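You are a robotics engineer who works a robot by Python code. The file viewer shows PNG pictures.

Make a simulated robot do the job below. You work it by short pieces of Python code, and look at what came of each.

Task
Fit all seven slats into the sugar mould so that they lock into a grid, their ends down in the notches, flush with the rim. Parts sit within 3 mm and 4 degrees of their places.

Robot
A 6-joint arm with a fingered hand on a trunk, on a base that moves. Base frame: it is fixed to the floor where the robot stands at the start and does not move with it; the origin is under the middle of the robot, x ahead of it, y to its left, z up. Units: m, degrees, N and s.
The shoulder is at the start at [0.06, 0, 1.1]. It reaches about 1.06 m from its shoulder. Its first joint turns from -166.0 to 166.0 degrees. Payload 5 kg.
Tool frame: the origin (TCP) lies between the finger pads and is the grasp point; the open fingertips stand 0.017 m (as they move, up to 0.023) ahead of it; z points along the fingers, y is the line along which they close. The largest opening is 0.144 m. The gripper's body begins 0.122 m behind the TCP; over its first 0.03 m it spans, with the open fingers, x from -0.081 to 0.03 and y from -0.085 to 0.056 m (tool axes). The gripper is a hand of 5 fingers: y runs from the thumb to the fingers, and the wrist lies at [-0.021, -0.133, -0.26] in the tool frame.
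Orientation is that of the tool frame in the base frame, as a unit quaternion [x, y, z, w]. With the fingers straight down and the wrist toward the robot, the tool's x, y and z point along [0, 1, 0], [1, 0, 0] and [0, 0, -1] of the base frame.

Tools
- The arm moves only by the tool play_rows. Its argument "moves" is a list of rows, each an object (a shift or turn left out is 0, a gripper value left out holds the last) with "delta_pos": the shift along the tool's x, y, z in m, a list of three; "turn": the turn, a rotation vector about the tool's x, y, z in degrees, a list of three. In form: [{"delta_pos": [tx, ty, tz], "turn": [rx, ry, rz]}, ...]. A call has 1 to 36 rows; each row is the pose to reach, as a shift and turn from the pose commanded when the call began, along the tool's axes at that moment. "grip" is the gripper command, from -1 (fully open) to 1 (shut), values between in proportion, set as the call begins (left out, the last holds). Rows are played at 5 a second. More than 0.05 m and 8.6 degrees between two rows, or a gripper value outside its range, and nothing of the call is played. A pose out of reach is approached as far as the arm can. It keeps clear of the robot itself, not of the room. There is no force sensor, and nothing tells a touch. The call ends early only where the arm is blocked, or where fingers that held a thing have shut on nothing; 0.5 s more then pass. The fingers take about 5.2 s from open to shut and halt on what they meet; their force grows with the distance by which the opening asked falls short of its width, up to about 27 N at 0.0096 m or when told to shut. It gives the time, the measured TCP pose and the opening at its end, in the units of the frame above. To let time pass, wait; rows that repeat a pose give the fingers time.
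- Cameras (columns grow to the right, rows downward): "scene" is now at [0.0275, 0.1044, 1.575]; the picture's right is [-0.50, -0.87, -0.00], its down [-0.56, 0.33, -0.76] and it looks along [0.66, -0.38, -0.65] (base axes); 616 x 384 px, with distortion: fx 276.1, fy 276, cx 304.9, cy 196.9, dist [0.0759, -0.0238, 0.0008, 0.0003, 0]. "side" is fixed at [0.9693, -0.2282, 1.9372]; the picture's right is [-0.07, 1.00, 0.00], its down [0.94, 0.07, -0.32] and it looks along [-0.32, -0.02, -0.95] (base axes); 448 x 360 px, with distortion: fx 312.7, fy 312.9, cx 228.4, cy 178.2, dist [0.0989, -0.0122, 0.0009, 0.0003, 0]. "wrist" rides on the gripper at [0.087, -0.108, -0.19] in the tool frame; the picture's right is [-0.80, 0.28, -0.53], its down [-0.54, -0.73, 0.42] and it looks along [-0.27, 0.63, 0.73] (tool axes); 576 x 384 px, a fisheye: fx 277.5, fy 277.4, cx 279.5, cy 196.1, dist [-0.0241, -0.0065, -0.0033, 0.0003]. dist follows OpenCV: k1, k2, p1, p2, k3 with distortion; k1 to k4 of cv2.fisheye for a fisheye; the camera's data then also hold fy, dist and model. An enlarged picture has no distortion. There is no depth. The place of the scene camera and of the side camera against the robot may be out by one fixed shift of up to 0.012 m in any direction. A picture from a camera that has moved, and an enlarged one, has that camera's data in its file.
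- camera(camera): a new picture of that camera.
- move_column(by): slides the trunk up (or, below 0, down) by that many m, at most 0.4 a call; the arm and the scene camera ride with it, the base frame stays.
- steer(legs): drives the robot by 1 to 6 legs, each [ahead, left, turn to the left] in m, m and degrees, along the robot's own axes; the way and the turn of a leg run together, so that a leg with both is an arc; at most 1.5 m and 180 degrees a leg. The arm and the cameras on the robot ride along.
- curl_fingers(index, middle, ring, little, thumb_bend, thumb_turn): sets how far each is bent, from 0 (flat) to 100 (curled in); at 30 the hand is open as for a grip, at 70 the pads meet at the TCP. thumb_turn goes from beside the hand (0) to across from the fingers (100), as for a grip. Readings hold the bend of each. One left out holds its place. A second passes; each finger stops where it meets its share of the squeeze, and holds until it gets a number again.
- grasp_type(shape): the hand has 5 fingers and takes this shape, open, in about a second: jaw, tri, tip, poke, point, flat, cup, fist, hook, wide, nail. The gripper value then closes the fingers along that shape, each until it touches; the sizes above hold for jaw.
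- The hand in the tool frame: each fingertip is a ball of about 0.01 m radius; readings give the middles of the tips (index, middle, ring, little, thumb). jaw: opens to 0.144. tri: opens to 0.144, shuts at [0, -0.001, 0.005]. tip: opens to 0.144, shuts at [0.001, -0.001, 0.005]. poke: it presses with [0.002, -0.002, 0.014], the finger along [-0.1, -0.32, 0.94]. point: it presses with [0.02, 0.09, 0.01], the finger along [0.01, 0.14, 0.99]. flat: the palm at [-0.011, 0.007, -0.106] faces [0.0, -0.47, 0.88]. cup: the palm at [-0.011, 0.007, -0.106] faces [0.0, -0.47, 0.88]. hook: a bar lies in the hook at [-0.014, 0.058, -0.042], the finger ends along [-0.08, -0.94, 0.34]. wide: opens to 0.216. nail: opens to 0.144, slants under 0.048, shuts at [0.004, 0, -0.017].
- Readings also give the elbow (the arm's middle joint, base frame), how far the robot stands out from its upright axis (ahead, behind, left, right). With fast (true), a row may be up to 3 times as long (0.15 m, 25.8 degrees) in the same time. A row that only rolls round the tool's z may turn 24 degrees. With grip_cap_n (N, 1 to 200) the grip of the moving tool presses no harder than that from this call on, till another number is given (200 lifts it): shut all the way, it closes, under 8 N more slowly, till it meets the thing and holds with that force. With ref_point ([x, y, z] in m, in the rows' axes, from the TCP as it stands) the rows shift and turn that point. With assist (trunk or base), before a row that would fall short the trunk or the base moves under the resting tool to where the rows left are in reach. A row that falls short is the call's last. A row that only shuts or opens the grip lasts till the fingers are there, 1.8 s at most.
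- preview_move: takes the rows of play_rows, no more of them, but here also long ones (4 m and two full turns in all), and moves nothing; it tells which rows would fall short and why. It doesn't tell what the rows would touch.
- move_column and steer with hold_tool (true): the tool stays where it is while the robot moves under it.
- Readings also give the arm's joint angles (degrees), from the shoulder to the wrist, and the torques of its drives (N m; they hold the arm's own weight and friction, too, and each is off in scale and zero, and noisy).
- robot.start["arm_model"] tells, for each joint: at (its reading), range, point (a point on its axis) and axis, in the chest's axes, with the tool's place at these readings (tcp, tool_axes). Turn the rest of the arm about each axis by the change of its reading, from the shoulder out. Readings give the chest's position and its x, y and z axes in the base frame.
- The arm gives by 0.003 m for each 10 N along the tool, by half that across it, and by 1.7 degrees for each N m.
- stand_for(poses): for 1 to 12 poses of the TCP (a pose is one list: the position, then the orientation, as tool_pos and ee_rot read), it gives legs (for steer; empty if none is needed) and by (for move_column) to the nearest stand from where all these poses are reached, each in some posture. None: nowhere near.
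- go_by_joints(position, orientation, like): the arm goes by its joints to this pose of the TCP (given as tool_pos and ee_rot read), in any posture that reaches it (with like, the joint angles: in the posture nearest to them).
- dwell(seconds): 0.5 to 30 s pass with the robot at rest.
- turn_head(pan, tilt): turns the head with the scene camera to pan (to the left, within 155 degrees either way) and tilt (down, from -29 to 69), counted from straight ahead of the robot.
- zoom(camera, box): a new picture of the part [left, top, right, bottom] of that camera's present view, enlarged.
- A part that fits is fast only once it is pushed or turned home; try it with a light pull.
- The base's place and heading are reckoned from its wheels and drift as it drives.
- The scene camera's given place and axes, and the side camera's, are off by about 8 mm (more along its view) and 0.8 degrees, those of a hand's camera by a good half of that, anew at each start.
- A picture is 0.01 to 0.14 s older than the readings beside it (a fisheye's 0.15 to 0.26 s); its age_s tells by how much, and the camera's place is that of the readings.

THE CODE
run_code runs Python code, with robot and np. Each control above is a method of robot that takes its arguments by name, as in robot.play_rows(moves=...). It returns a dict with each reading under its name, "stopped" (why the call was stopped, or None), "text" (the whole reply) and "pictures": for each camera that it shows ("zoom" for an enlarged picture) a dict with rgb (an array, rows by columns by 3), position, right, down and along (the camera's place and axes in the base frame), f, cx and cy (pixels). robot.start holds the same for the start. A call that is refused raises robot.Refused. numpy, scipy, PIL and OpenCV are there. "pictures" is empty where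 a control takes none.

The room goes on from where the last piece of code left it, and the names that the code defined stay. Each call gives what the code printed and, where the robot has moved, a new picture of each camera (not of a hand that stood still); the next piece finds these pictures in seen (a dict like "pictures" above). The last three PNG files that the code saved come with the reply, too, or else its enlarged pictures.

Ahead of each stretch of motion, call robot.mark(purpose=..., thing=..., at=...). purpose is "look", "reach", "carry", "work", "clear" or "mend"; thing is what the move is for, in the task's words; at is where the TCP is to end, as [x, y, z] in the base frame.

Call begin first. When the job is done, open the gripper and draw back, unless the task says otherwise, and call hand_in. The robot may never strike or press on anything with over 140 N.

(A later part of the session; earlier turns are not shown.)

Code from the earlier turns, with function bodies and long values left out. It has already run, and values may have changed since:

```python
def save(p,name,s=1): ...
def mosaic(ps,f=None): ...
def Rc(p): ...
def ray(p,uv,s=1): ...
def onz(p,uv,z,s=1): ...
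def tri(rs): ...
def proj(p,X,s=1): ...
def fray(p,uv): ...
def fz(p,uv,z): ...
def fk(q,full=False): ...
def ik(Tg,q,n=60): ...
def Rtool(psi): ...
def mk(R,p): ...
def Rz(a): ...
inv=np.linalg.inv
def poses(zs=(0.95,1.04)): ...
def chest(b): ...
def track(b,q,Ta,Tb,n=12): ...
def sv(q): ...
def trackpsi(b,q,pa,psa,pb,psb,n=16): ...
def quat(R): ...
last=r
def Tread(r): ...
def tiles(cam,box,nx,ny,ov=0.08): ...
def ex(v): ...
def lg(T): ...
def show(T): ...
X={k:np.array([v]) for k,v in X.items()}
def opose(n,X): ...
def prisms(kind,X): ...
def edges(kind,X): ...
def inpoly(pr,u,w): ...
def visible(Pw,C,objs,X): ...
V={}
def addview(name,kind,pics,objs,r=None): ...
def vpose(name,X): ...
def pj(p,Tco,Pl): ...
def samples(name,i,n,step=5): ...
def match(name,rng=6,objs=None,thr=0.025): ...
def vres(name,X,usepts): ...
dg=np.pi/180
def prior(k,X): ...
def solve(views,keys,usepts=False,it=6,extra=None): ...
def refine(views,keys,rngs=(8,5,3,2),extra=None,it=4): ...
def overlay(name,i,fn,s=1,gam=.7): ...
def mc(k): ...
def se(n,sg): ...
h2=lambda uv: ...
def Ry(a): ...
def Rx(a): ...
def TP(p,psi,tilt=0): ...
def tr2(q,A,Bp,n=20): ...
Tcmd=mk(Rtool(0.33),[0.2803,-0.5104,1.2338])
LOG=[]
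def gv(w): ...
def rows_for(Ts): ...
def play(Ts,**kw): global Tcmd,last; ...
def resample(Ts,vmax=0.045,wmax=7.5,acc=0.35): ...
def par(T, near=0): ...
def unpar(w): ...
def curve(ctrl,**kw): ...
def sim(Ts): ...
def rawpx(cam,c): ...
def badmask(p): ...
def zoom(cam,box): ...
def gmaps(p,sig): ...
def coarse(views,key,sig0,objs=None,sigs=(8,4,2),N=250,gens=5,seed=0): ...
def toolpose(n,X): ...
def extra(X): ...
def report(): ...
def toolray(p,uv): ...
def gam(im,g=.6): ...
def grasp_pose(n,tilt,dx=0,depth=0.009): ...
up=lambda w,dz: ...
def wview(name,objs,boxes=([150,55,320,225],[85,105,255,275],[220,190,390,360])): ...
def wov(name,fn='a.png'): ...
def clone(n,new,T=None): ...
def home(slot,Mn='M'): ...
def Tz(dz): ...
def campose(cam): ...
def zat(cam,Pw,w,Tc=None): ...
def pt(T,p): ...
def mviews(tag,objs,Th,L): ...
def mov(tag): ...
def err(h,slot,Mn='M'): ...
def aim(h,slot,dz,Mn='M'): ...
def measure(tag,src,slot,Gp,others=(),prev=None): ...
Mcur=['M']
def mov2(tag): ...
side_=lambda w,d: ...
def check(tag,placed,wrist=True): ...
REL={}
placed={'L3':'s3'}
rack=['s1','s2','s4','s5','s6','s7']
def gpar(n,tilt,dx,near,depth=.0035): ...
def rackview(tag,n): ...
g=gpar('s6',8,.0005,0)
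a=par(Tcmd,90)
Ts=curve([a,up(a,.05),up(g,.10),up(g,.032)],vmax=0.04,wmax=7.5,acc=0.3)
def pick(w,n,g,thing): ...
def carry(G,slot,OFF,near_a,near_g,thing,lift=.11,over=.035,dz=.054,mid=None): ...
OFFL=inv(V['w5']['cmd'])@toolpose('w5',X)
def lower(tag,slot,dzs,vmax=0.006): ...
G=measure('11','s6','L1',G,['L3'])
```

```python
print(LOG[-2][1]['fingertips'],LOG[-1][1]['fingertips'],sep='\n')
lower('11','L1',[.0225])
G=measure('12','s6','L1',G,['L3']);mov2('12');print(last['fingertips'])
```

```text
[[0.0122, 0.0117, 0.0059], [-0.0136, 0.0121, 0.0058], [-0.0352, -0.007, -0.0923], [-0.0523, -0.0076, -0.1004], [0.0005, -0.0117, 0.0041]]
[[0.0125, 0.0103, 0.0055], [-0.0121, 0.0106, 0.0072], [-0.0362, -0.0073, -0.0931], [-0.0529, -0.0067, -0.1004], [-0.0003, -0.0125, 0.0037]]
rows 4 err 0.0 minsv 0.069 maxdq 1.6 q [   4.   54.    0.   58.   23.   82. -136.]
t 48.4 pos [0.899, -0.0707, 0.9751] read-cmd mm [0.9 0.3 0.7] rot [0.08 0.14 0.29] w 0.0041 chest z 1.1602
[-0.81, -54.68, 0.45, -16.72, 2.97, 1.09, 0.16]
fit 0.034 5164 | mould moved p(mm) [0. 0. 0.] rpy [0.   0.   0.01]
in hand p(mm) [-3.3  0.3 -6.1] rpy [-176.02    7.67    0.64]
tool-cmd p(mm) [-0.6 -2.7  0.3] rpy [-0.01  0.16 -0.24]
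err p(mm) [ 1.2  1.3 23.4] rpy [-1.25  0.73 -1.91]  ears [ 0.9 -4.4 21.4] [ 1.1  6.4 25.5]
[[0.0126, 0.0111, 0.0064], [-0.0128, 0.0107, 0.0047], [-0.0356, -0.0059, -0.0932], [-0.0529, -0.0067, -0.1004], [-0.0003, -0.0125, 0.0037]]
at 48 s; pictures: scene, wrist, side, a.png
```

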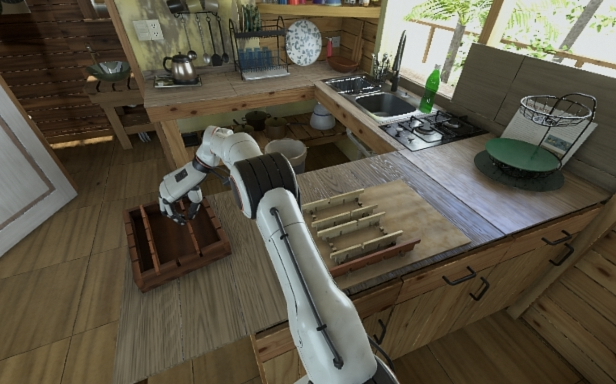

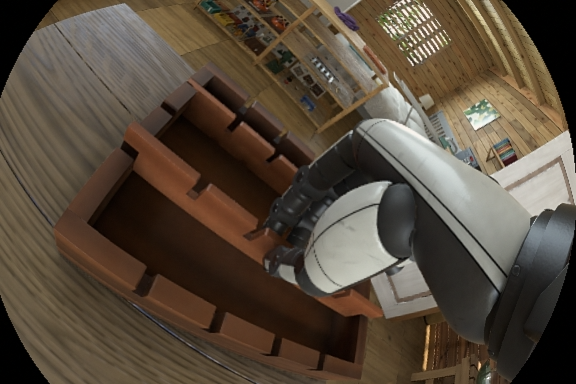

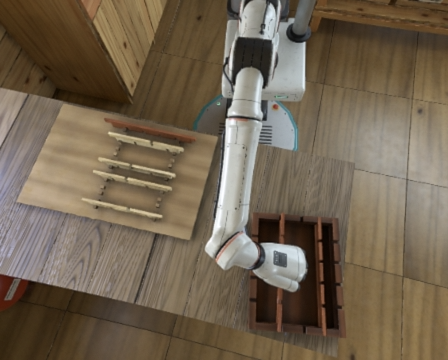

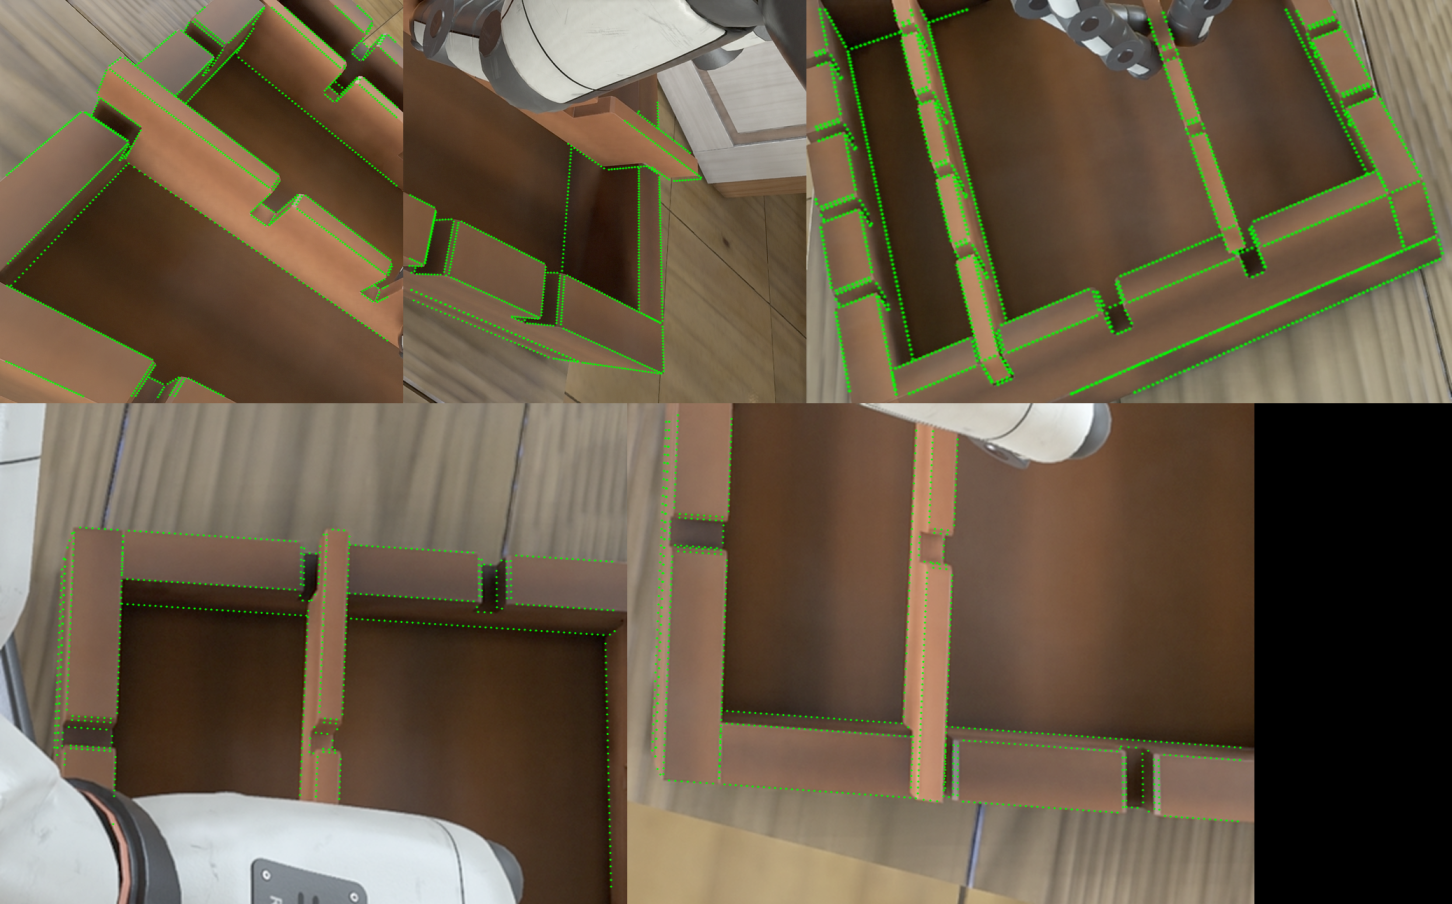

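```python
G=measure('13','s6','L1',G,['L3'])
lower('13','L1',[.0215])
G=measure('14','s6','L1',G,['L3']);print(last['fingertips']);save(V['sd14']['pics'][0],'a.png')
```

```text
fit 0.033 5153 | mould moved p(mm) [ 0. -0.  0.] rpy [0. 0. 0.]
in hand p(mm) [-3.3  0.3 -6.1] rpy [-176.02    7.66    0.65]
tool-cmd p(mm) [-0.6 -2.7  0.3] rpy [-0.01  0.16 -0.23]
err p(mm) [ 1.2  1.3 23.4] rpy [-1.25  0.74 -1.91]  ears [ 0.9 -4.4 21.4] [ 1.1  6.4 25.5]
rows 4 err 0.0 minsv 0.069 maxdq 1.3 q [   3.   56.    0.   54.   20.   85. -136.]
t 49.6 pos [0.9008, -0.0705, 0.9724] read-cmd mm [ 1.7 -0.6 -0. ] rot [0.16 0.25 0.17] w 0.004 chest z 1.1602
[-0.87, -55.95, 0.76, -16.42, 2.83, 1.15, 0.33]
fit 0.038 5343 | mould moved p(mm) [-0.  0.  0.] rpy [-0.    0.    0.02]
in hand p(mm) [-3.2  1.6 -3.9] rpy [-176.6     8.46    0.59]
tool-cmd p(mm) [ 0.1 -4.7  0.7] rpy [-0.11  0.1   0.1 ]
err p(mm) [ 0.3  0.6 18.7] rpy [-0.71 -0.75 -0.22]  ears [ 0.5 -0.2 20.8] [ 0.6  1.1 16.6]
[[0.0115, 0.0104, 0.0051], [-0.0116, 0.0108, 0.005], [-0.0356, -0.0059, -0.0932], [-0.0529, -0.0067, -0.1004], [-0.0003, -0.0125, 0.0037]]
at 50 s; pictures: scene, wrist, side, a.png
```

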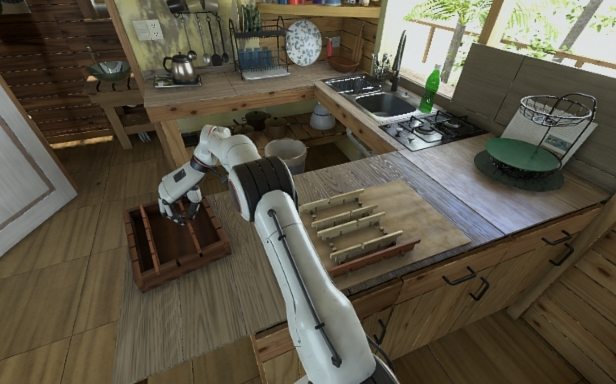

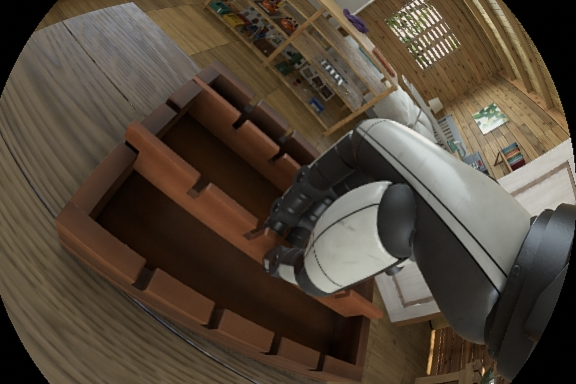

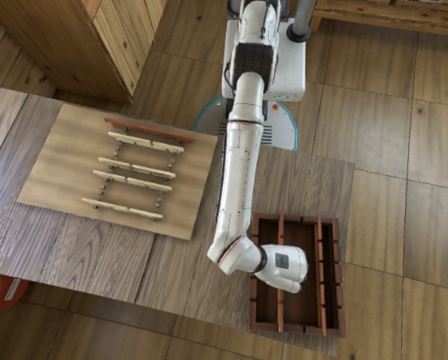

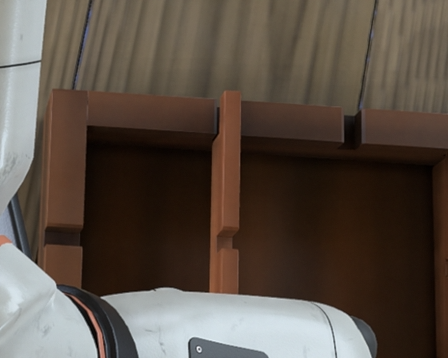

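```python
def lower(tag,slot,dzs,vmax=0.006,gain=1.):
    E=inv(home(slot,'M'+tag))@opose('h'+tag,X);a=par(Tcmd);c=[a]
    for d in dzs:
        w=aim('h'+tag,slot,d,'M'+tag);w2=a+(w-a)*gain;w2[2]=w[2];c.append(w2)
    Ts=curve(c,vmax=vmax,wmax=1.5)
    if not sim(Ts): raise RuntimeError('path')
    r=play(Ts);print(r['joint torques'],r['fingertips'][:2],r['fingertips'][4])
lower('14','L1',[.016,.001],gain=.6,vmax=.005)
G=measure('15','s6','L1',G,['L3']);save(V['sd15']['pics'][0],'a.png')
```

```text
rows 6 err 0.0 minsv 0.069 maxdq 0.6 q [   3.   57.    0.   55.   21.   83. -137.]
t 51.0 pos [0.9017, -0.07, 0.9551] read-cmd mm [ 2.4 -0.5  0.5] rot [0.12 0.35 0.11] w 0.004 chest z 1.1602
[-1.49, -56.95, 0.02, -17.25, 3.08, 0.92, 0.18] [[0.0115, 0.0104, 0.0051], [-0.0116, 0.0108, 0.005]] [-0.0003, -0.0125, 0.0037]
fit 0.04 5348 | mould moved p(mm) [-0. -0.  0.] rpy [-0.    0.    0.01]
in hand p(mm) [-3.2  0.7 -5. ] rpy [-177.04    8.52    0.63]
tool-cmd p(mm) [-0.5 -3.8 -1. ] rpy [-0.09  0.27  0.07]
err p(mm) [-0.1  0.4  3.8] rpy [-0.71 -0.53 -0.08]  ears [ 0.1 -0.1  5.3] [0.1 0.4 2.3]
at 51 s; pictures: scene, wrist, side, a.png
```

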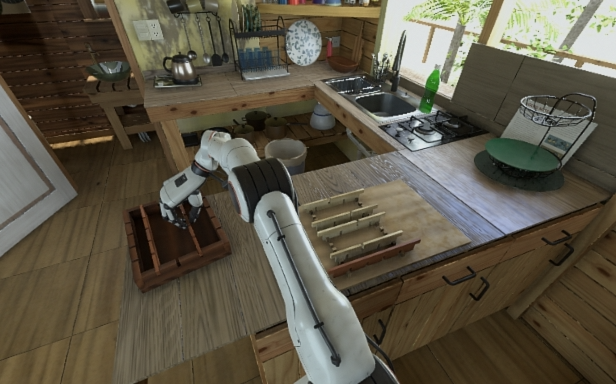

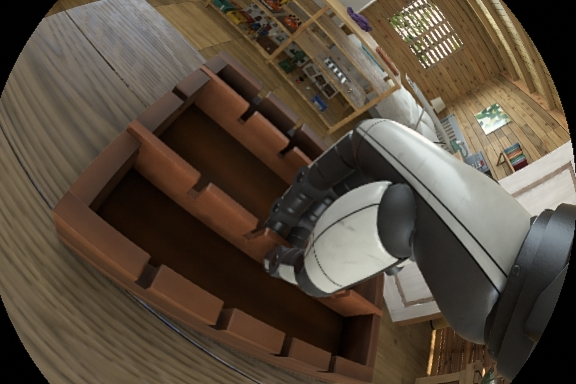

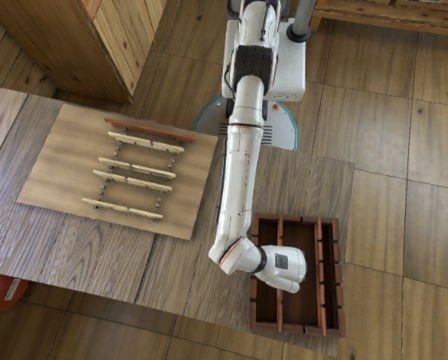

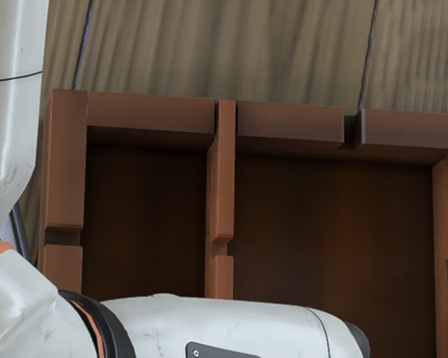

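```python
def release(thing,down=.002,w=0.016):
    a=par(Tcmd);robot.mark(purpose='clear',thing=thing,at=up(a,.032)[:3].tolist())
    play([unpar(up(a,d)) for d in(-down,-down,.001,.010,.022,.032)],grip=gv(w))
release('second long slat with slots up',.003,.018)
placed['L1']='s6';check('16',placed);save(V['sd16']['pics'][0],'a.png')
for tl in(0,4,8):
    g=gpar('s7',tl,-.005,0,.007);a=par(Tcmd,90);T1=curve([a,up(a,.05),up(g,.10),up(g,.032),g],vmax=0.04)
    for slot in('S1','S2'):
        e=par(home(slot)@inv(opose('s7',X))@unpar(g));print(tl,slot,end=' ');sim(T1+curve([g,up(g,.02),up(g,.11),up(e,.09),up(e,.054),e],vmax=.035))
```

```text
t 52.7 pos [0.9, -0.0685, 0.9869] read-cmd mm [0.7 1.  0.3] rot [0.12 0.23 0.1 ] w 0.0174 chest z 1.1602
fit 0.037 6724 | mould moved p(mm) [-0.1 -0.   0. ] rpy [-0.  0.  0.]
L3 err p(mm) [-0.2 -0.5  0.2] rpy [ 0.13  0.02 -0.02]  ears [-0.2 -0.5  0.1] [-0.2 -0.4  0.3]
L1 err p(mm) [-0.2 -0.2  0.1] rpy [-0.01 -0.01  0.02]  ears [-0.2 -0.2  0.1] [-0.2 -0.3  0.1]
0 S1 rows 41 err 0.0 minsv 0.023 maxdq 11.4 q [-14.  25.   0. 109. -62.  12.  67.]
0 S2 rows 41 err 0.0 minsv 0.03 maxdq 9.1 q [-13.  33.   0.  97. -44.  15.  45.]
4 S1 rows 41 err 0.0 minsv 0.033 maxdq 11.1 q [-16.  26.   0. 108. -68.  18.  68.]
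4 S2 rows 41 err 0.0 minsv 0.038 maxdq 9.5 q [-15.  33.   0.  96. -53.  20.  51.]
8 S1 rows 41 err 0.0 minsv 0.035 maxdq 11.2 q [-18.  27.   0. 107. -72.  23.  68.]
8 S2 rows 41 err 0.0 minsv 0.036 maxdq 10.0 q [-16.  34.   0.  95. -60.  24.  54.]
at 53 s; pictures: scene, wrist, side, a.png
```

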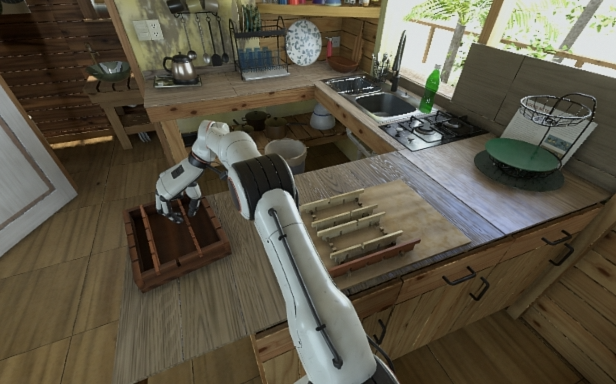

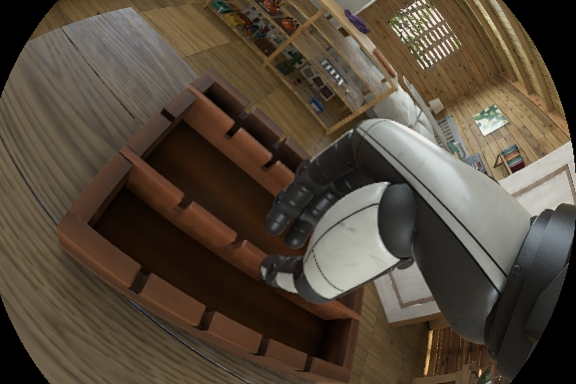

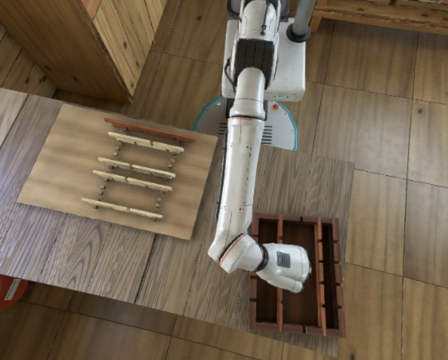

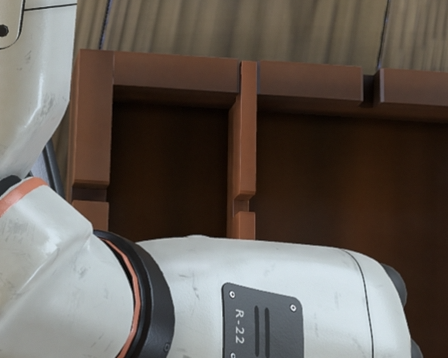

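```python
def approach(n,g,near_a,thing,mid=None,hi=.10):
    a=par(Tcmd,near_a);Ts=curve([a,up(a,.05)]+(mid or [])+[up(g,hi),up(g,.034)],vmax=0.04,wmax=8,acc=0.3)
    if not sim(Ts): raise RuntimeError('path')
    tx=robot.preview_move(moves=rows_for(Ts[:36]))['text']
    if not tx.startswith('every row'): raise RuntimeError(tx)
    robot.mark(purpose='reach',thing=thing,at=g[:3].tolist());play(Ts)
g=gpar('s7',4,-.004,0,.007)
approach('s7',g,90,'first short slat')
w=rackview('17','s7');assert np.abs((inv(Tcmd)@toolpose(w,X))[:3,3]).max()<.006
G=pick(w,'s7',g,'first short slat')
assert -0.011<G[2,3]<-0.004 and last['grip_width']>0.002
OFFS=mk(Rz(.1),[-.004,0,0])
carry(G,'S1',OFFS,0,0,'first short slat')
G=measure('18','s7','S1',G,list(placed));mov2('18')
```

```text
rows 18 err 0.0 minsv 0.052 maxdq 6.7 q [ 41.  31.   0.  95.  42.  27. -81.]
t 56.8 pos [0.7516, -0.5806, 0.9772] read-cmd mm [ 1.2 -1.3  0.4] rot [ 0.19 -0.07  0.4 ] w 0.0174 chest z 1.1606
fit 0.065 693 slat in tool p(mm) [ 7.2 -0.1 27. ] rpy [-176.56    3.8     0.21] 
tool-cmd p(mm) [-1.4 -0.8 -0.3] rpy [ 0.05  0.2  -0.21]
t 58.9 pos [0.7545, -0.577, 0.9458] read-cmd mm [3.  1.1 1.4] rot [-0.09 -0.01  0.13] w 0.0174 chest z 1.1606
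t 60.0 pos [0.7541, -0.5783, 0.9413] read-cmd mm [ 2.6 -0.2 -1.1] rot [-0.    0.06  0.12] w 0.0044 chest z 1.1606
[[0.0121, 0.0114, 0.0064], [-0.0123, 0.0107, 0.0045], [-0.035, -0.0099, -0.0821], [-0.0509, -0.0111, -0.0908], [-0.0003, -0.0128, 0.0038]]
fit 0.018 794 in hand p(mm) [ 1.6  0.7 -7.3] rpy [-176.64    4.37   -0.32] moved p(mm) [ 0.2  0.2 -0.3] rpy [-0.15  0.02  0.09]
rows 22 err 0.0 minsv 0.035 maxdq 11.4 q [-17.  21.   0. 106. -53.  23.  50.]
t 65.5 pos [0.8124, -0.0281, 1.0049] read-cmd mm [ 0.7 -0.5  1.3] rot [-0.11 -0.1   0.11] w 0.0032 chest z 1.1595
fit 0.043 4803 | mould moved p(mm) [-0.  -0.1  0. ] rpy [-0.  0. -0.]
in hand p(mm) [ 1.4  1.4 -8.2] rpy [-176.15    4.22   -0.14]
tool-cmd p(mm) [-1.6  0.  -0.2] rpy [ 0.03 -0.08 -0.13]
err p(mm) [ 2.3 -0.6 55. ] rpy [0.52 0.23 0.05]  ears [ 2.2 -0.4 54.4] [ 2.2 -0.6 55.5]
at 66 s; pictures: scene, wrist, side, a.png
```

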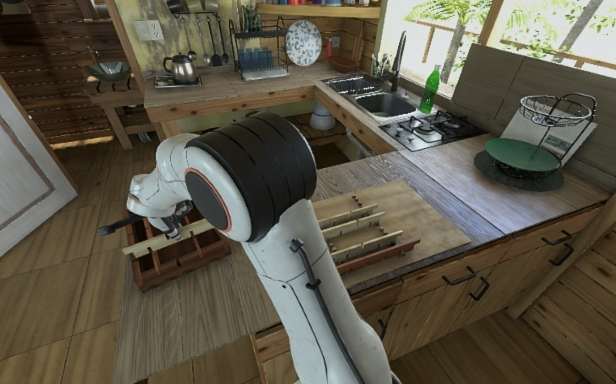

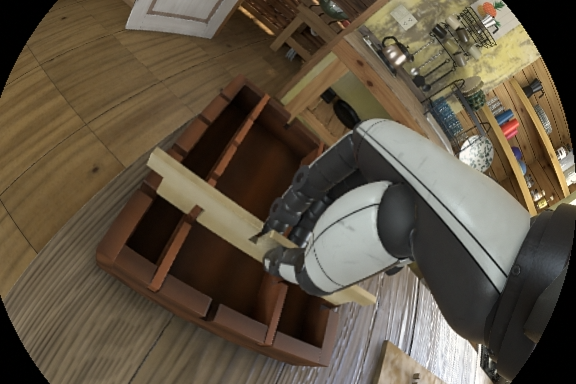

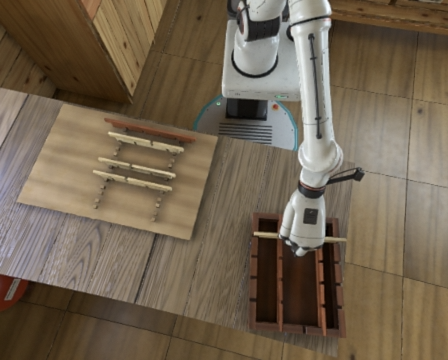

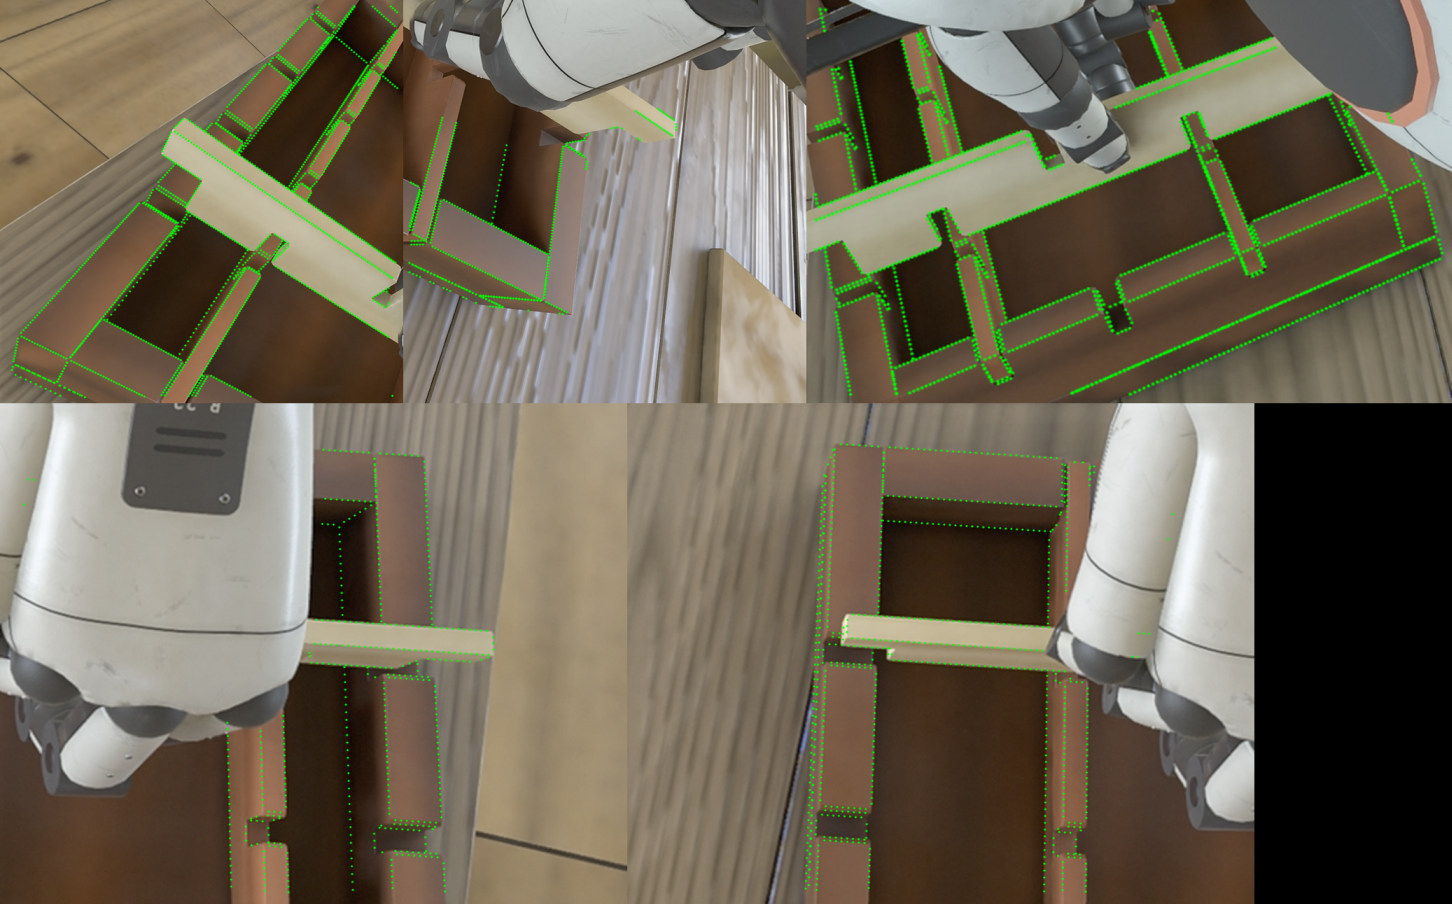

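```python
BIAS={'S':np.array([.0003,0,0]),'L':np.zeros(3)}
def aim(h,slot,dz,Mn='M'): return par(Tz(dz)@home(slot,Mn)@mk(np.eye(3),BIAS[slot[0]])@inv(opose(h,X))@Tcmd,par(Tcmd)[3])
lower('18','S1',[.051,.046,.029])
G=measure('19','s7','S1',G,list(placed));save(V['sc19']['pics'][1],'a.png')
```

```text
rows 7 err 0.0 minsv 0.038 maxdq 2.1 q [-17.  23.   0. 108. -61.  20.  61.]
t 67.2 pos [0.8131, -0.0293, 0.9779] read-cmd mm [1.9 0.3 0.2] rot [-0.24  0.   -0.23] w 0.0034 chest z 1.1595
[-0.96, -41.99, 0.58, -17.26, -1.01, -0.78, 0.24] [[0.0122, 0.0097, 0.005], [-0.0131, 0.0114, 0.0047]] [-0.0003, -0.0128, 0.0038]
fit 0.038 4712 | mould moved p(mm) [ 0.1 -0.1  0. ] rpy [-0.  0.  0.]
in hand p(mm) [ 1.2  1.7 -7.2] rpy [-176.18    4.72   -0.59]
tool-cmd p(mm) [-1.7  0.5  0.1] rpy [ 0.04 -0.26  0.27]
err p(mm) [ 0.  -0.7 27.8] rpy [-0.   -0.32  0.06]  ears [ 0.1 -0.6 28.6] [ 0.1 -0.9 27.1]
at 67 s; pictures: scene, wrist, side, a.png
```

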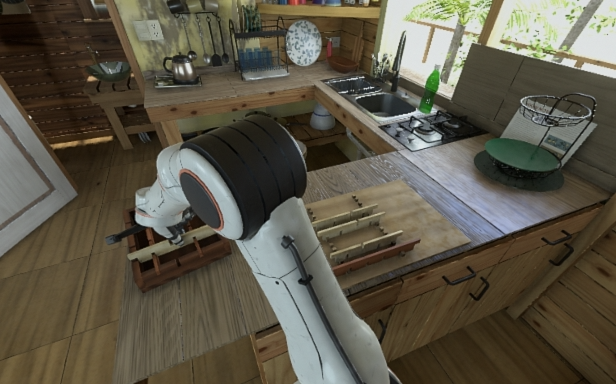

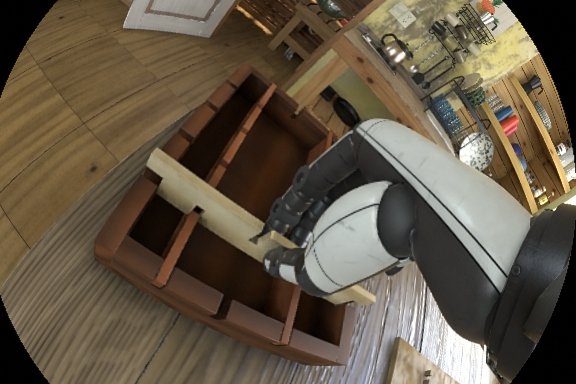

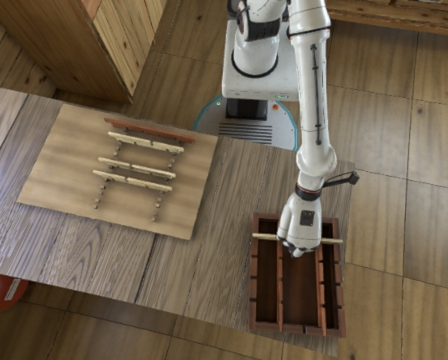

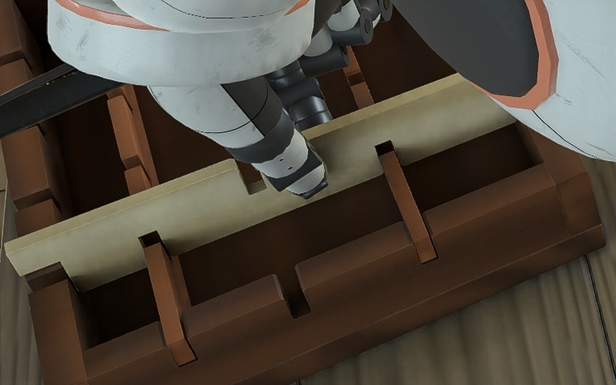

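```python
lower('19','S1',[.024,.020,.001],gain=.8,vmax=.005)
G=measure('20','s7','S1',G,list(placed));save(V['sc20']['pics'][1],'a.png')
```

```text
rows 8 err 0.0 minsv 0.035 maxdq 1.8 q [-17.  26.   0. 108. -70.  19.  71.]
t 69.0 pos [0.8113, -0.0293, 0.952] read-cmd mm [0.7 0.1 1.2] rot [ 0.09 -0.08 -0.17] w 0.0035 chest z 1.1595
[-1.6, -40.13, 0.46, -15.86, -0.91, -0.42, 0.15] [[0.0113, 0.0112, 0.0055], [-0.0131, 0.0114, 0.0047]] [-0.0003, -0.0128, 0.0038]
fit 0.049 4583 | mould moved p(mm) [0.1 0.  0. ] rpy [-0.    0.   -0.04]
in hand p(mm) [ 1.2  1.4 -8. ] rpy [-176.24    4.73   -0.57]
tool-cmd p(mm) [-1.8  0.2 -0.2] rpy [0.06 0.02 0.32]
err p(mm) [0.  0.6 2.1] rpy [-0.05 -0.36  0.01]  ears [0.1 0.6 2.9] [0.1 0.6 1.3]
at 69 s; pictures: scene, wrist, side, a.png
```

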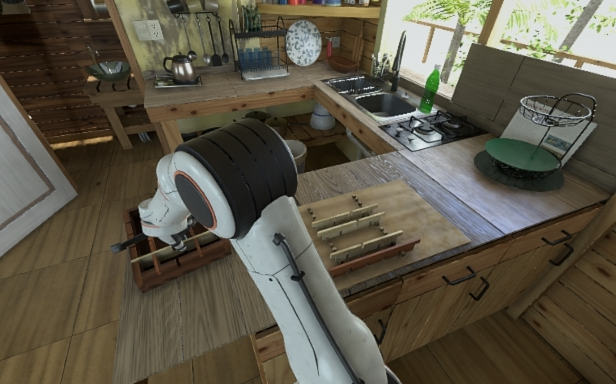

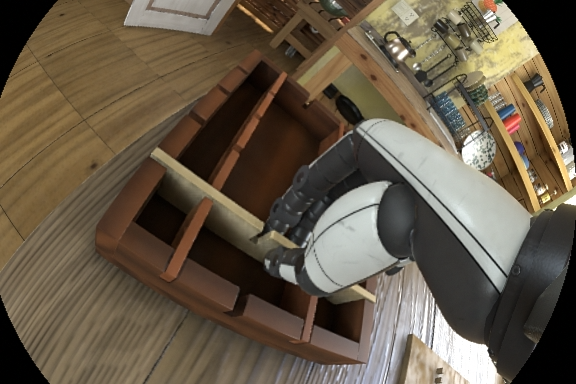

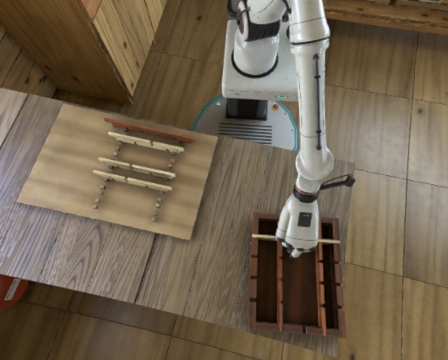

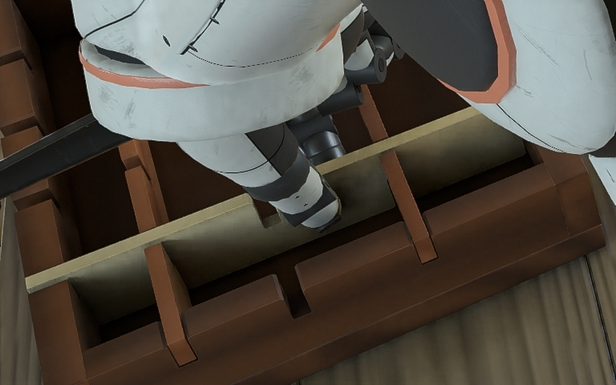

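```python
def flush(): 
    for k,E in REL.items(): assert abs(E[2,3])<.001 and abs(E[2,0])<.004,k
release('first short slat',.002,.018)
placed['S1']='s7';check('21',placed);flush()
g=gpar('s2',4,-.004,0,.006)
approach('s2',g,0,'second short slat')
w=rackview('22','s2');assert np.abs((inv(Tcmd)@toolpose(w,X))[:3,3]).max()<.006
assert sim(curve([par(Tcmd),g],vmax=.01))
G=pick(w,'s2',g,'second short slat')
assert -0.011<G[2,3]<-0.003 and last['grip_width']>0.002
OFFS=mk(Rz(.1),[-.0017,.0002,0])
carry(G,'S2',OFFS,0,0,'second short slat')
G=measure('23','s2','S2',G,list(placed));mov2('23')
```

```text
t 70.7 pos [0.8119, -0.0289, 0.9822] read-cmd mm [ 1.3  0.5 -0.6] rot [ 0.09 -0.08 -0.17] w 0.0176 chest z 1.1595
fit 0.046 6287 | mould moved p(mm) [-0.2 -0.   0. ] rpy [-0.  0. -0.]
L3 err p(mm) [ 0.1 -0.4 -0.2] rpy [0.09 0.04 0.05]  ears [ 0.  -0.3 -0.3] [ 0.  -0.5 -0. ]
L1 err p(mm) [ 0.  -0.1  0.1] rpy [0.09 0.08 0.05]  ears [ 0.   0.1 -0.1] [ 0.  -0.2  0.3]
S1 err p(mm) [0.1 0.4 0.1] rpy [0.01 0.03 0.05]  ears [ 0.1  0.5 -0. ] [0.1 0.3 0.1]
rows 19 err 0.0 minsv 0.023 maxdq 21.4 q [  60.    7.    0.  130.   60.   35. -120.]
t 75.6 pos [0.5154, -0.5425, 0.9772] read-cmd mm [ 1.2 -0.3 -0.7] rot [ 0.27 -0.16  0.08] w 0.0176 chest z 1.1597
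fit 0.045 1571 slat in tool p(mm) [ 6.1 -0.9 26.7] rpy [-176.53    3.75   -0.03] 
tool-cmd p(mm) [-0.2 -0.1  0.9] rpy [0.03 0.25 0.02]
rows 6 err 0.0 minsv 0.061 maxdq 2.6 q [  60.   11.    0.  131.   69.   33. -129.]
t 77.1 pos [0.5162, -0.5422, 0.9482] read-cmd mm [ 1.9 -0.1  1.4] rot [0.14 0.11 0.14] w 0.0176 chest z 1.1597
t 78.2 pos [0.5156, -0.5422, 0.9444] read-cmd mm [ 1.3 -0.1 -0.4] rot [0.14 0.11 0.14] w 0.0042 chest z 1.1597
[[0.0111, 0.0101, 0.006], [-0.012, 0.0114, 0.0062], [-0.0351, -0.0099, -0.0822], [-0.0509, -0.0111, -0.0902], [-0.0003, -0.0129, 0.0038]]
fit 0.035 1584 in hand p(mm) [ 2.8 -1.  -4.7] rpy [-179.21    4.3    -0.11] moved p(mm) [ 0.1  2.  -0.3] rpy [-2.54 -0.13  0.13]
rows 24 err 0.0 minsv 0.033 maxdq 13.2 q [-15.  30.   0.  91. -37.  29.  29.]
t 84.2 pos [0.8742, -0.0326, 1.0052] read-cmd mm [ 1.6 -2.1 -1.2] rot [ 0.25 -0.01 -0.1 ] w 0.003 chest z 1.1605
fit 0.045 5634 | mould moved p(mm) [-0.1 -0.1  0. ] rpy [-0.    0.    0.05]
in hand p(mm) [ 2.9  0.6 -5.7] rpy [-176.59    4.11    0.57]
tool-cmd p(mm) [-3.4 -0.4  1.8] rpy [0.06 0.21 0.12]
err p(mm) [-1.6 -0.9 53.3] rpy [ 2.63 -0.03 -0.75]  ears [-1.6 -1.9 53.4] [-1.6  1.6 53.3]
at 84 s; pictures: scene, wrist, side, a.png
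```

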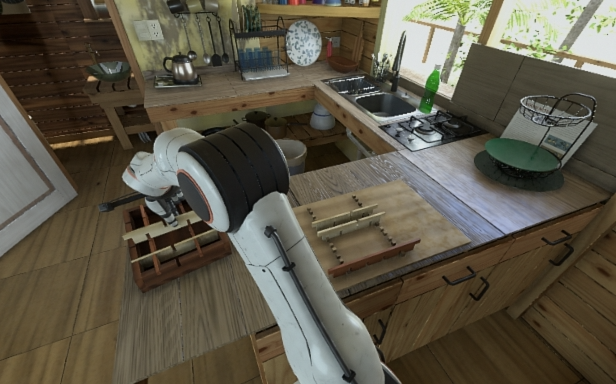

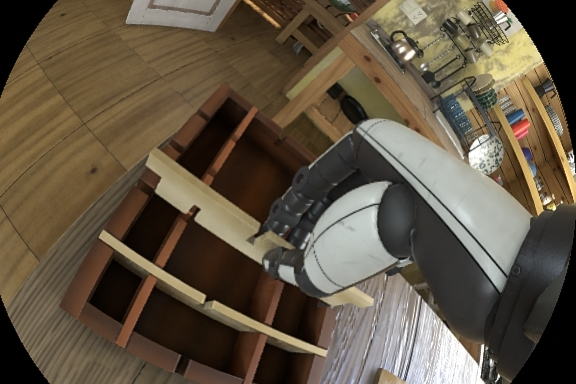

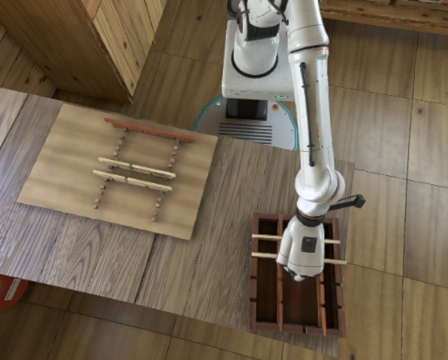

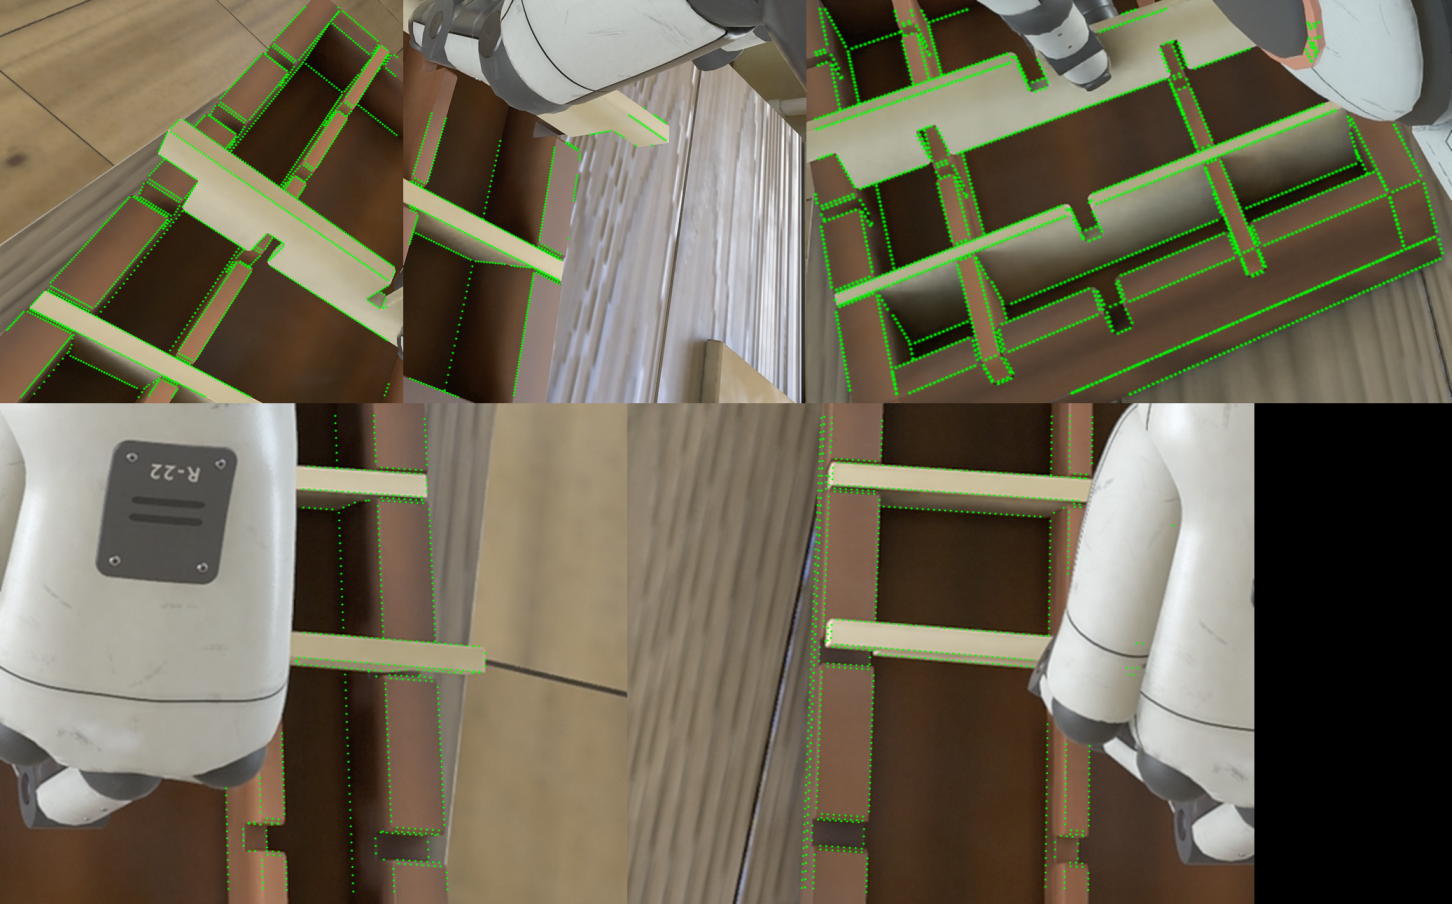

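```python
lower('23','S2',[.051,.046,.029])
G=measure('24','s2','S2',G,list(placed));save(V['sc24']['pics'][1],'a.png')
def good(tag,slot,tol=.0014):
    E=inv(home(slot,'M'+tag))@opose('h'+tag,X);L=X['LS' if slot[0]=='S' else 'LL'][0]/2
    return all(np.abs((pt(E,[s*L,0,-.02])-[s*L,0,-.02])[:2]).max()<tol for s in(-1,1)) and abs(E[2,0])<.014 and abs(E[2,1])<.02
print(good('24','S2'))
```

```text
rows 8 err 0.0 minsv 0.045 maxdq 4.0 q [-15.  31.   0.  95. -47.  23.  42.]
t 86.1 pos [0.8739, -0.0289, 0.9827] read-cmd mm [ 2.  -0.3  0.6] rot [0.04 0.14 0.05] w 0.003 chest z 1.1605
[-0.62, -45.58, 0.48, -18.23, -0.81, -1.16, 0.07] [[0.0111, 0.0101, 0.006], [-0.0118, 0.0099, 0.006]] [-0.0003, -0.0129, 0.0038]
fit 0.048 5692 | mould moved p(mm) [-0.2 -0.   0. ] rpy [-0.    0.    0.04]
in hand p(mm) [ 3.2  1.2 -5.3] rpy [-176.31    3.92    0.62]
tool-cmd p(mm) [-3.  -0.4  0.4] rpy [ 0.19  0.06 -0.04]
err p(mm) [ 1.1 -0.6 30. ] rpy [0.41 0.35 0.08]  ears [ 1.  -0.2 29.2] [ 1.  -0.6 30.8]
True
at 86 s; pictures: scene, wrist, side, a.png
```

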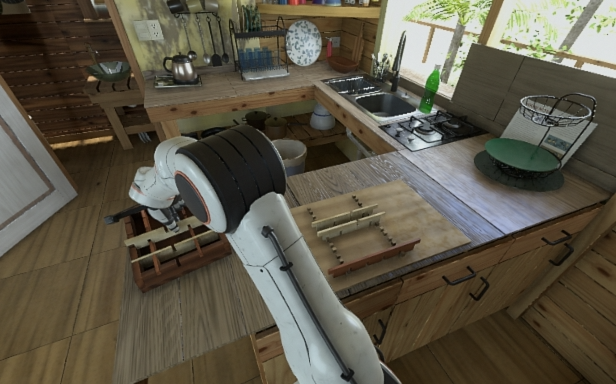

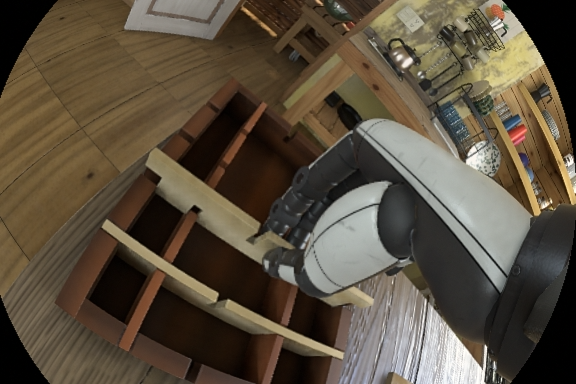

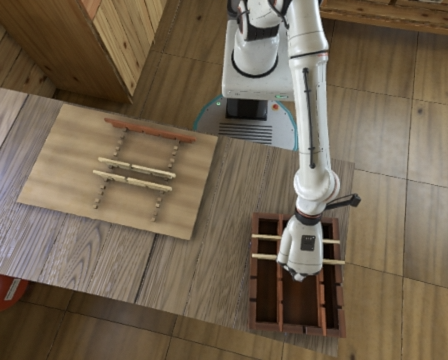

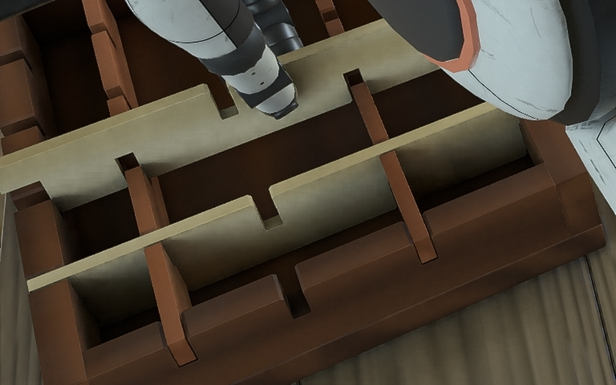

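```python
def finish(tag,tag2,tag3,src,slot,thing,w=.018):
    global G
    lower(tag,slot,[.024,.020,.001],gain=.7,vmax=.005)
    G=measure(tag2,src,slot,G,list(placed));E=inv(home(slot,'M'+tag2))@opose('h'+tag2,X)
    assert E[2,3]<.006 and abs(E[2,0])<.02,'not in'
    release(thing,float(np.clip(E[2,3],0,.003)),w);placed[slot]=src;check(tag3,placed);flush()
finish('24','25','26','s2','S2','second short slat');save(V['sc26']['pics'][1],'a.png')
a=par(Tcmd,0)
for n_,slot in(('s4','S3'),('s5','S4')):
  for tl in(0,-4):
    g=gpar(n_,tl,-.004,-189,.006);e=par(home(slot)@inv(opose(n_,X))@unpar(g))
    T1=curve([a,up(a,.05),up(g,.08),up(g,.034)],vmax=0.04,wmax=8,acc=.3);print(n_,tl,g.round(3));sim(T1)
    T1+=curve([up(g,.034),g],vmax=.01);sim(T1)
    sim(T1+curve([g,up(g,.02),up(g,.09),up(e,.09),up(e,.054),e],vmax=.035,wmax=8,acc=.25))
```

```text
rows 9 err 0.0 minsv 0.038 maxdq 1.8 q [-15.  33.   0.  96. -53.  20.  51.]
t 88.0 pos [0.8741, -0.0297, 0.954] read-cmd mm [ 2.6 -0.6  0.9] rot [ 0.12 -0.06  0.06] w 0.003 chest z 1.1605
[-1.25, -46.5, 0.05, -18.12, -0.95, -1.17, 0.14] [[0.0111, 0.0101, 0.006], [-0.0118, 0.0099, 0.006]] [-0.0003, -0.0129, 0.0038]
fit 0.048 5591 | mould moved p(mm) [-0.1 -0.   0. ] rpy [-0.    0.    0.04]
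in hand p(mm) [ 2.9  0.5 -4.4] rpy [-176.71    4.5     0.75]
tool-cmd p(mm) [-2.8  0.7 -1.1] rpy [-0.07  0.   -0.06]
err p(mm) [ 0.4 -0.5  1.6] rpy [-0.54 -0.42 -0.03]  ears [ 0.5 -0.8  2.6] [ 0.5 -0.6  0.6]
t 89.7 pos [0.8724, -0.0301, 0.9854] read-cmd mm [ 0.9 -1.   0.3] rot [ 0.03 -0.3   0.23] w 0.0171 chest z 1.1605
fit 0.039 7347 | mould moved p(mm) [-0.1 -0.1  0. ] rpy [-0.    0.    0.01]
L3 err p(mm) [-0.1 -0.5 -0.2] rpy [0.09 0.04 0.03]  ears [-0.2 -0.4 -0.3] [-0.2 -0.5 -0.1]
L1 err p(mm) [-0.2 -0.2 -0.2] rpy [ 0.06 -0.04  0.05]  ears [-0.2 -0.1 -0.1] [-0.2 -0.3 -0.3]
S1 err p(mm) [0.2 0.3 0.1] rpy [ 0.02  0.   -0.01]  ears [0.2 0.3 0.1] [0.2 0.3 0.1]
S2 err p(mm) [-0.  -0.6  0. ] rpy [-0.09  0.    0.01]  ears [-0.1 -0.6 -0. ] [-0.1 -0.6  0. ]
s4 0 [   0.611   -0.549    0.944 -188.929    0.      -3.5  ]
rows 27 err 0.0 minsv 0.047 maxdq 7.1 q [ 32.  51.   0.  62. -64. 132. 110.]
rows 33 err 0.0 minsv 0.047 maxdq 7.1 q [ 32.  53.   0.  63. -60. 127. 114.]
rows 65 err 0.0 minsv 0.043 maxdq 14.7 q [-12.  41.   0.  83. -31.  20.  29.]
s4 -4 [   0.611   -0.549    0.944 -188.929   -4.      -3.5  ]
rows 27 err 0.0 minsv 0.047 maxdq 7.3 q [ 31.  50.   0.  64. -64. 129. 115.]
rows 33 err 0.0 minsv 0.047 maxdq 7.3 q [ 31.  52.   0.  65. -60. 124. 119.]
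rows 65 err 0.0 minsv 0.039 maxdq 17.6 q [-10.  41.   0.  84. -18.  17.  18.]
s5 0 [   0.659   -0.557    0.944 -188.896    0.      -3.5  ]
rows 27 err 0.0 minsv 0.03 maxdq 6.9 q [ 31.  62.   0.  43. -76. 150.  96.]
rows 33 err 0.0 minsv 0.03 maxdq 6.9 q [ 31.  64.   0.  44. -71. 143. 102.]
rows 65 err 0.0 minsv 0.027 maxdq 13.8 q [-11.  51.   0.  66. -24.  28.  17.]
s5 -4 [   0.659   -0.557    0.944 -188.896   -4.      -3.5  ]
rows 27 err 0.0 minsv 0.037 maxdq 7.1 q [ 29.  60.   0.  46. -74. 144. 103.]
rows 33 err 0.0 minsv 0.037 maxdq 7.1 q [ 29.  62.   0.  47. -69. 138. 109.]
rows 65 err 0.0 minsv 0.035 maxdq 15.5 q [ -9.  50.   0.  67. -14.  25.  10.]
at 90 s; pictures: scene, wrist, side, a.png
```

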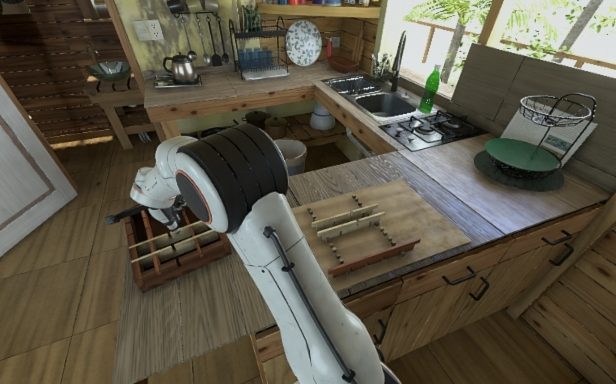

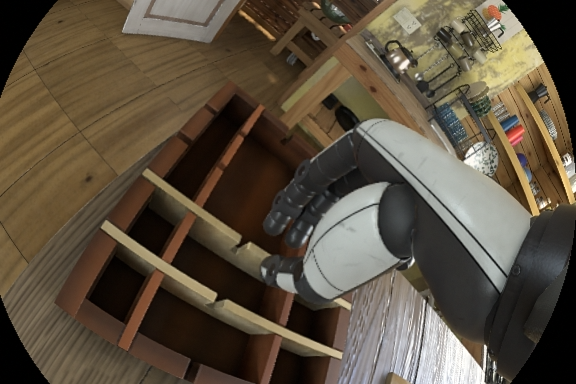

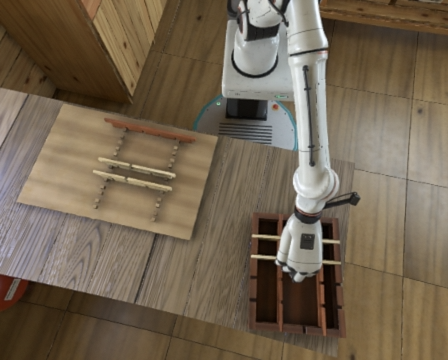

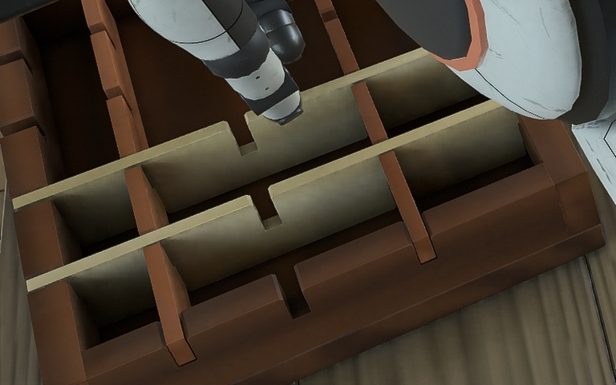

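```python
g=gpar('s4',0,-.004,-189,.006)
approach('s4',g,0,'third short slat',hi=.08)
w=rackview('27','s4');wov(w);print(last['joint angles'])
```

```text
rows 27 err 0.0 minsv 0.047 maxdq 7.1 q [ 32.  51.   0.  62. -64. 132. 110.]
Traceback (most recent call last):
  File "code44", line 3, in <module>
    approach('s4',g,0,'third short slat',hi=.08)
    ~~~~~~~~^^^^^^^^^^^^^^^^^^^^^^^^^^^^^^^^^^^^
  File "code38", line 6, in approach
    if not tx.startswith('every row'): raise RuntimeError(tx)
                                       ^^^^^^^^^^^^^^^^^^^^^^
RuntimeError: would fall short: row 25, 26, 27 (row 25: joint 6 at its end (1 is at the shoulder); short by 0.008 m and 93.0 degrees; another posture of the arm reaches the last pose; with assist the robot looks for a place from which the rows are in reach)
fingertips at the last pose, as now bent (base frame): [[0.592, -0.56, 0.973], [0.596, -0.535, 0.973], [0.632, -0.517, 1.058], [0.637, -0.501, 1.065], [0.632, -0.553, 0.973]]
at 90 s; pictures: scene, wrist, side
```

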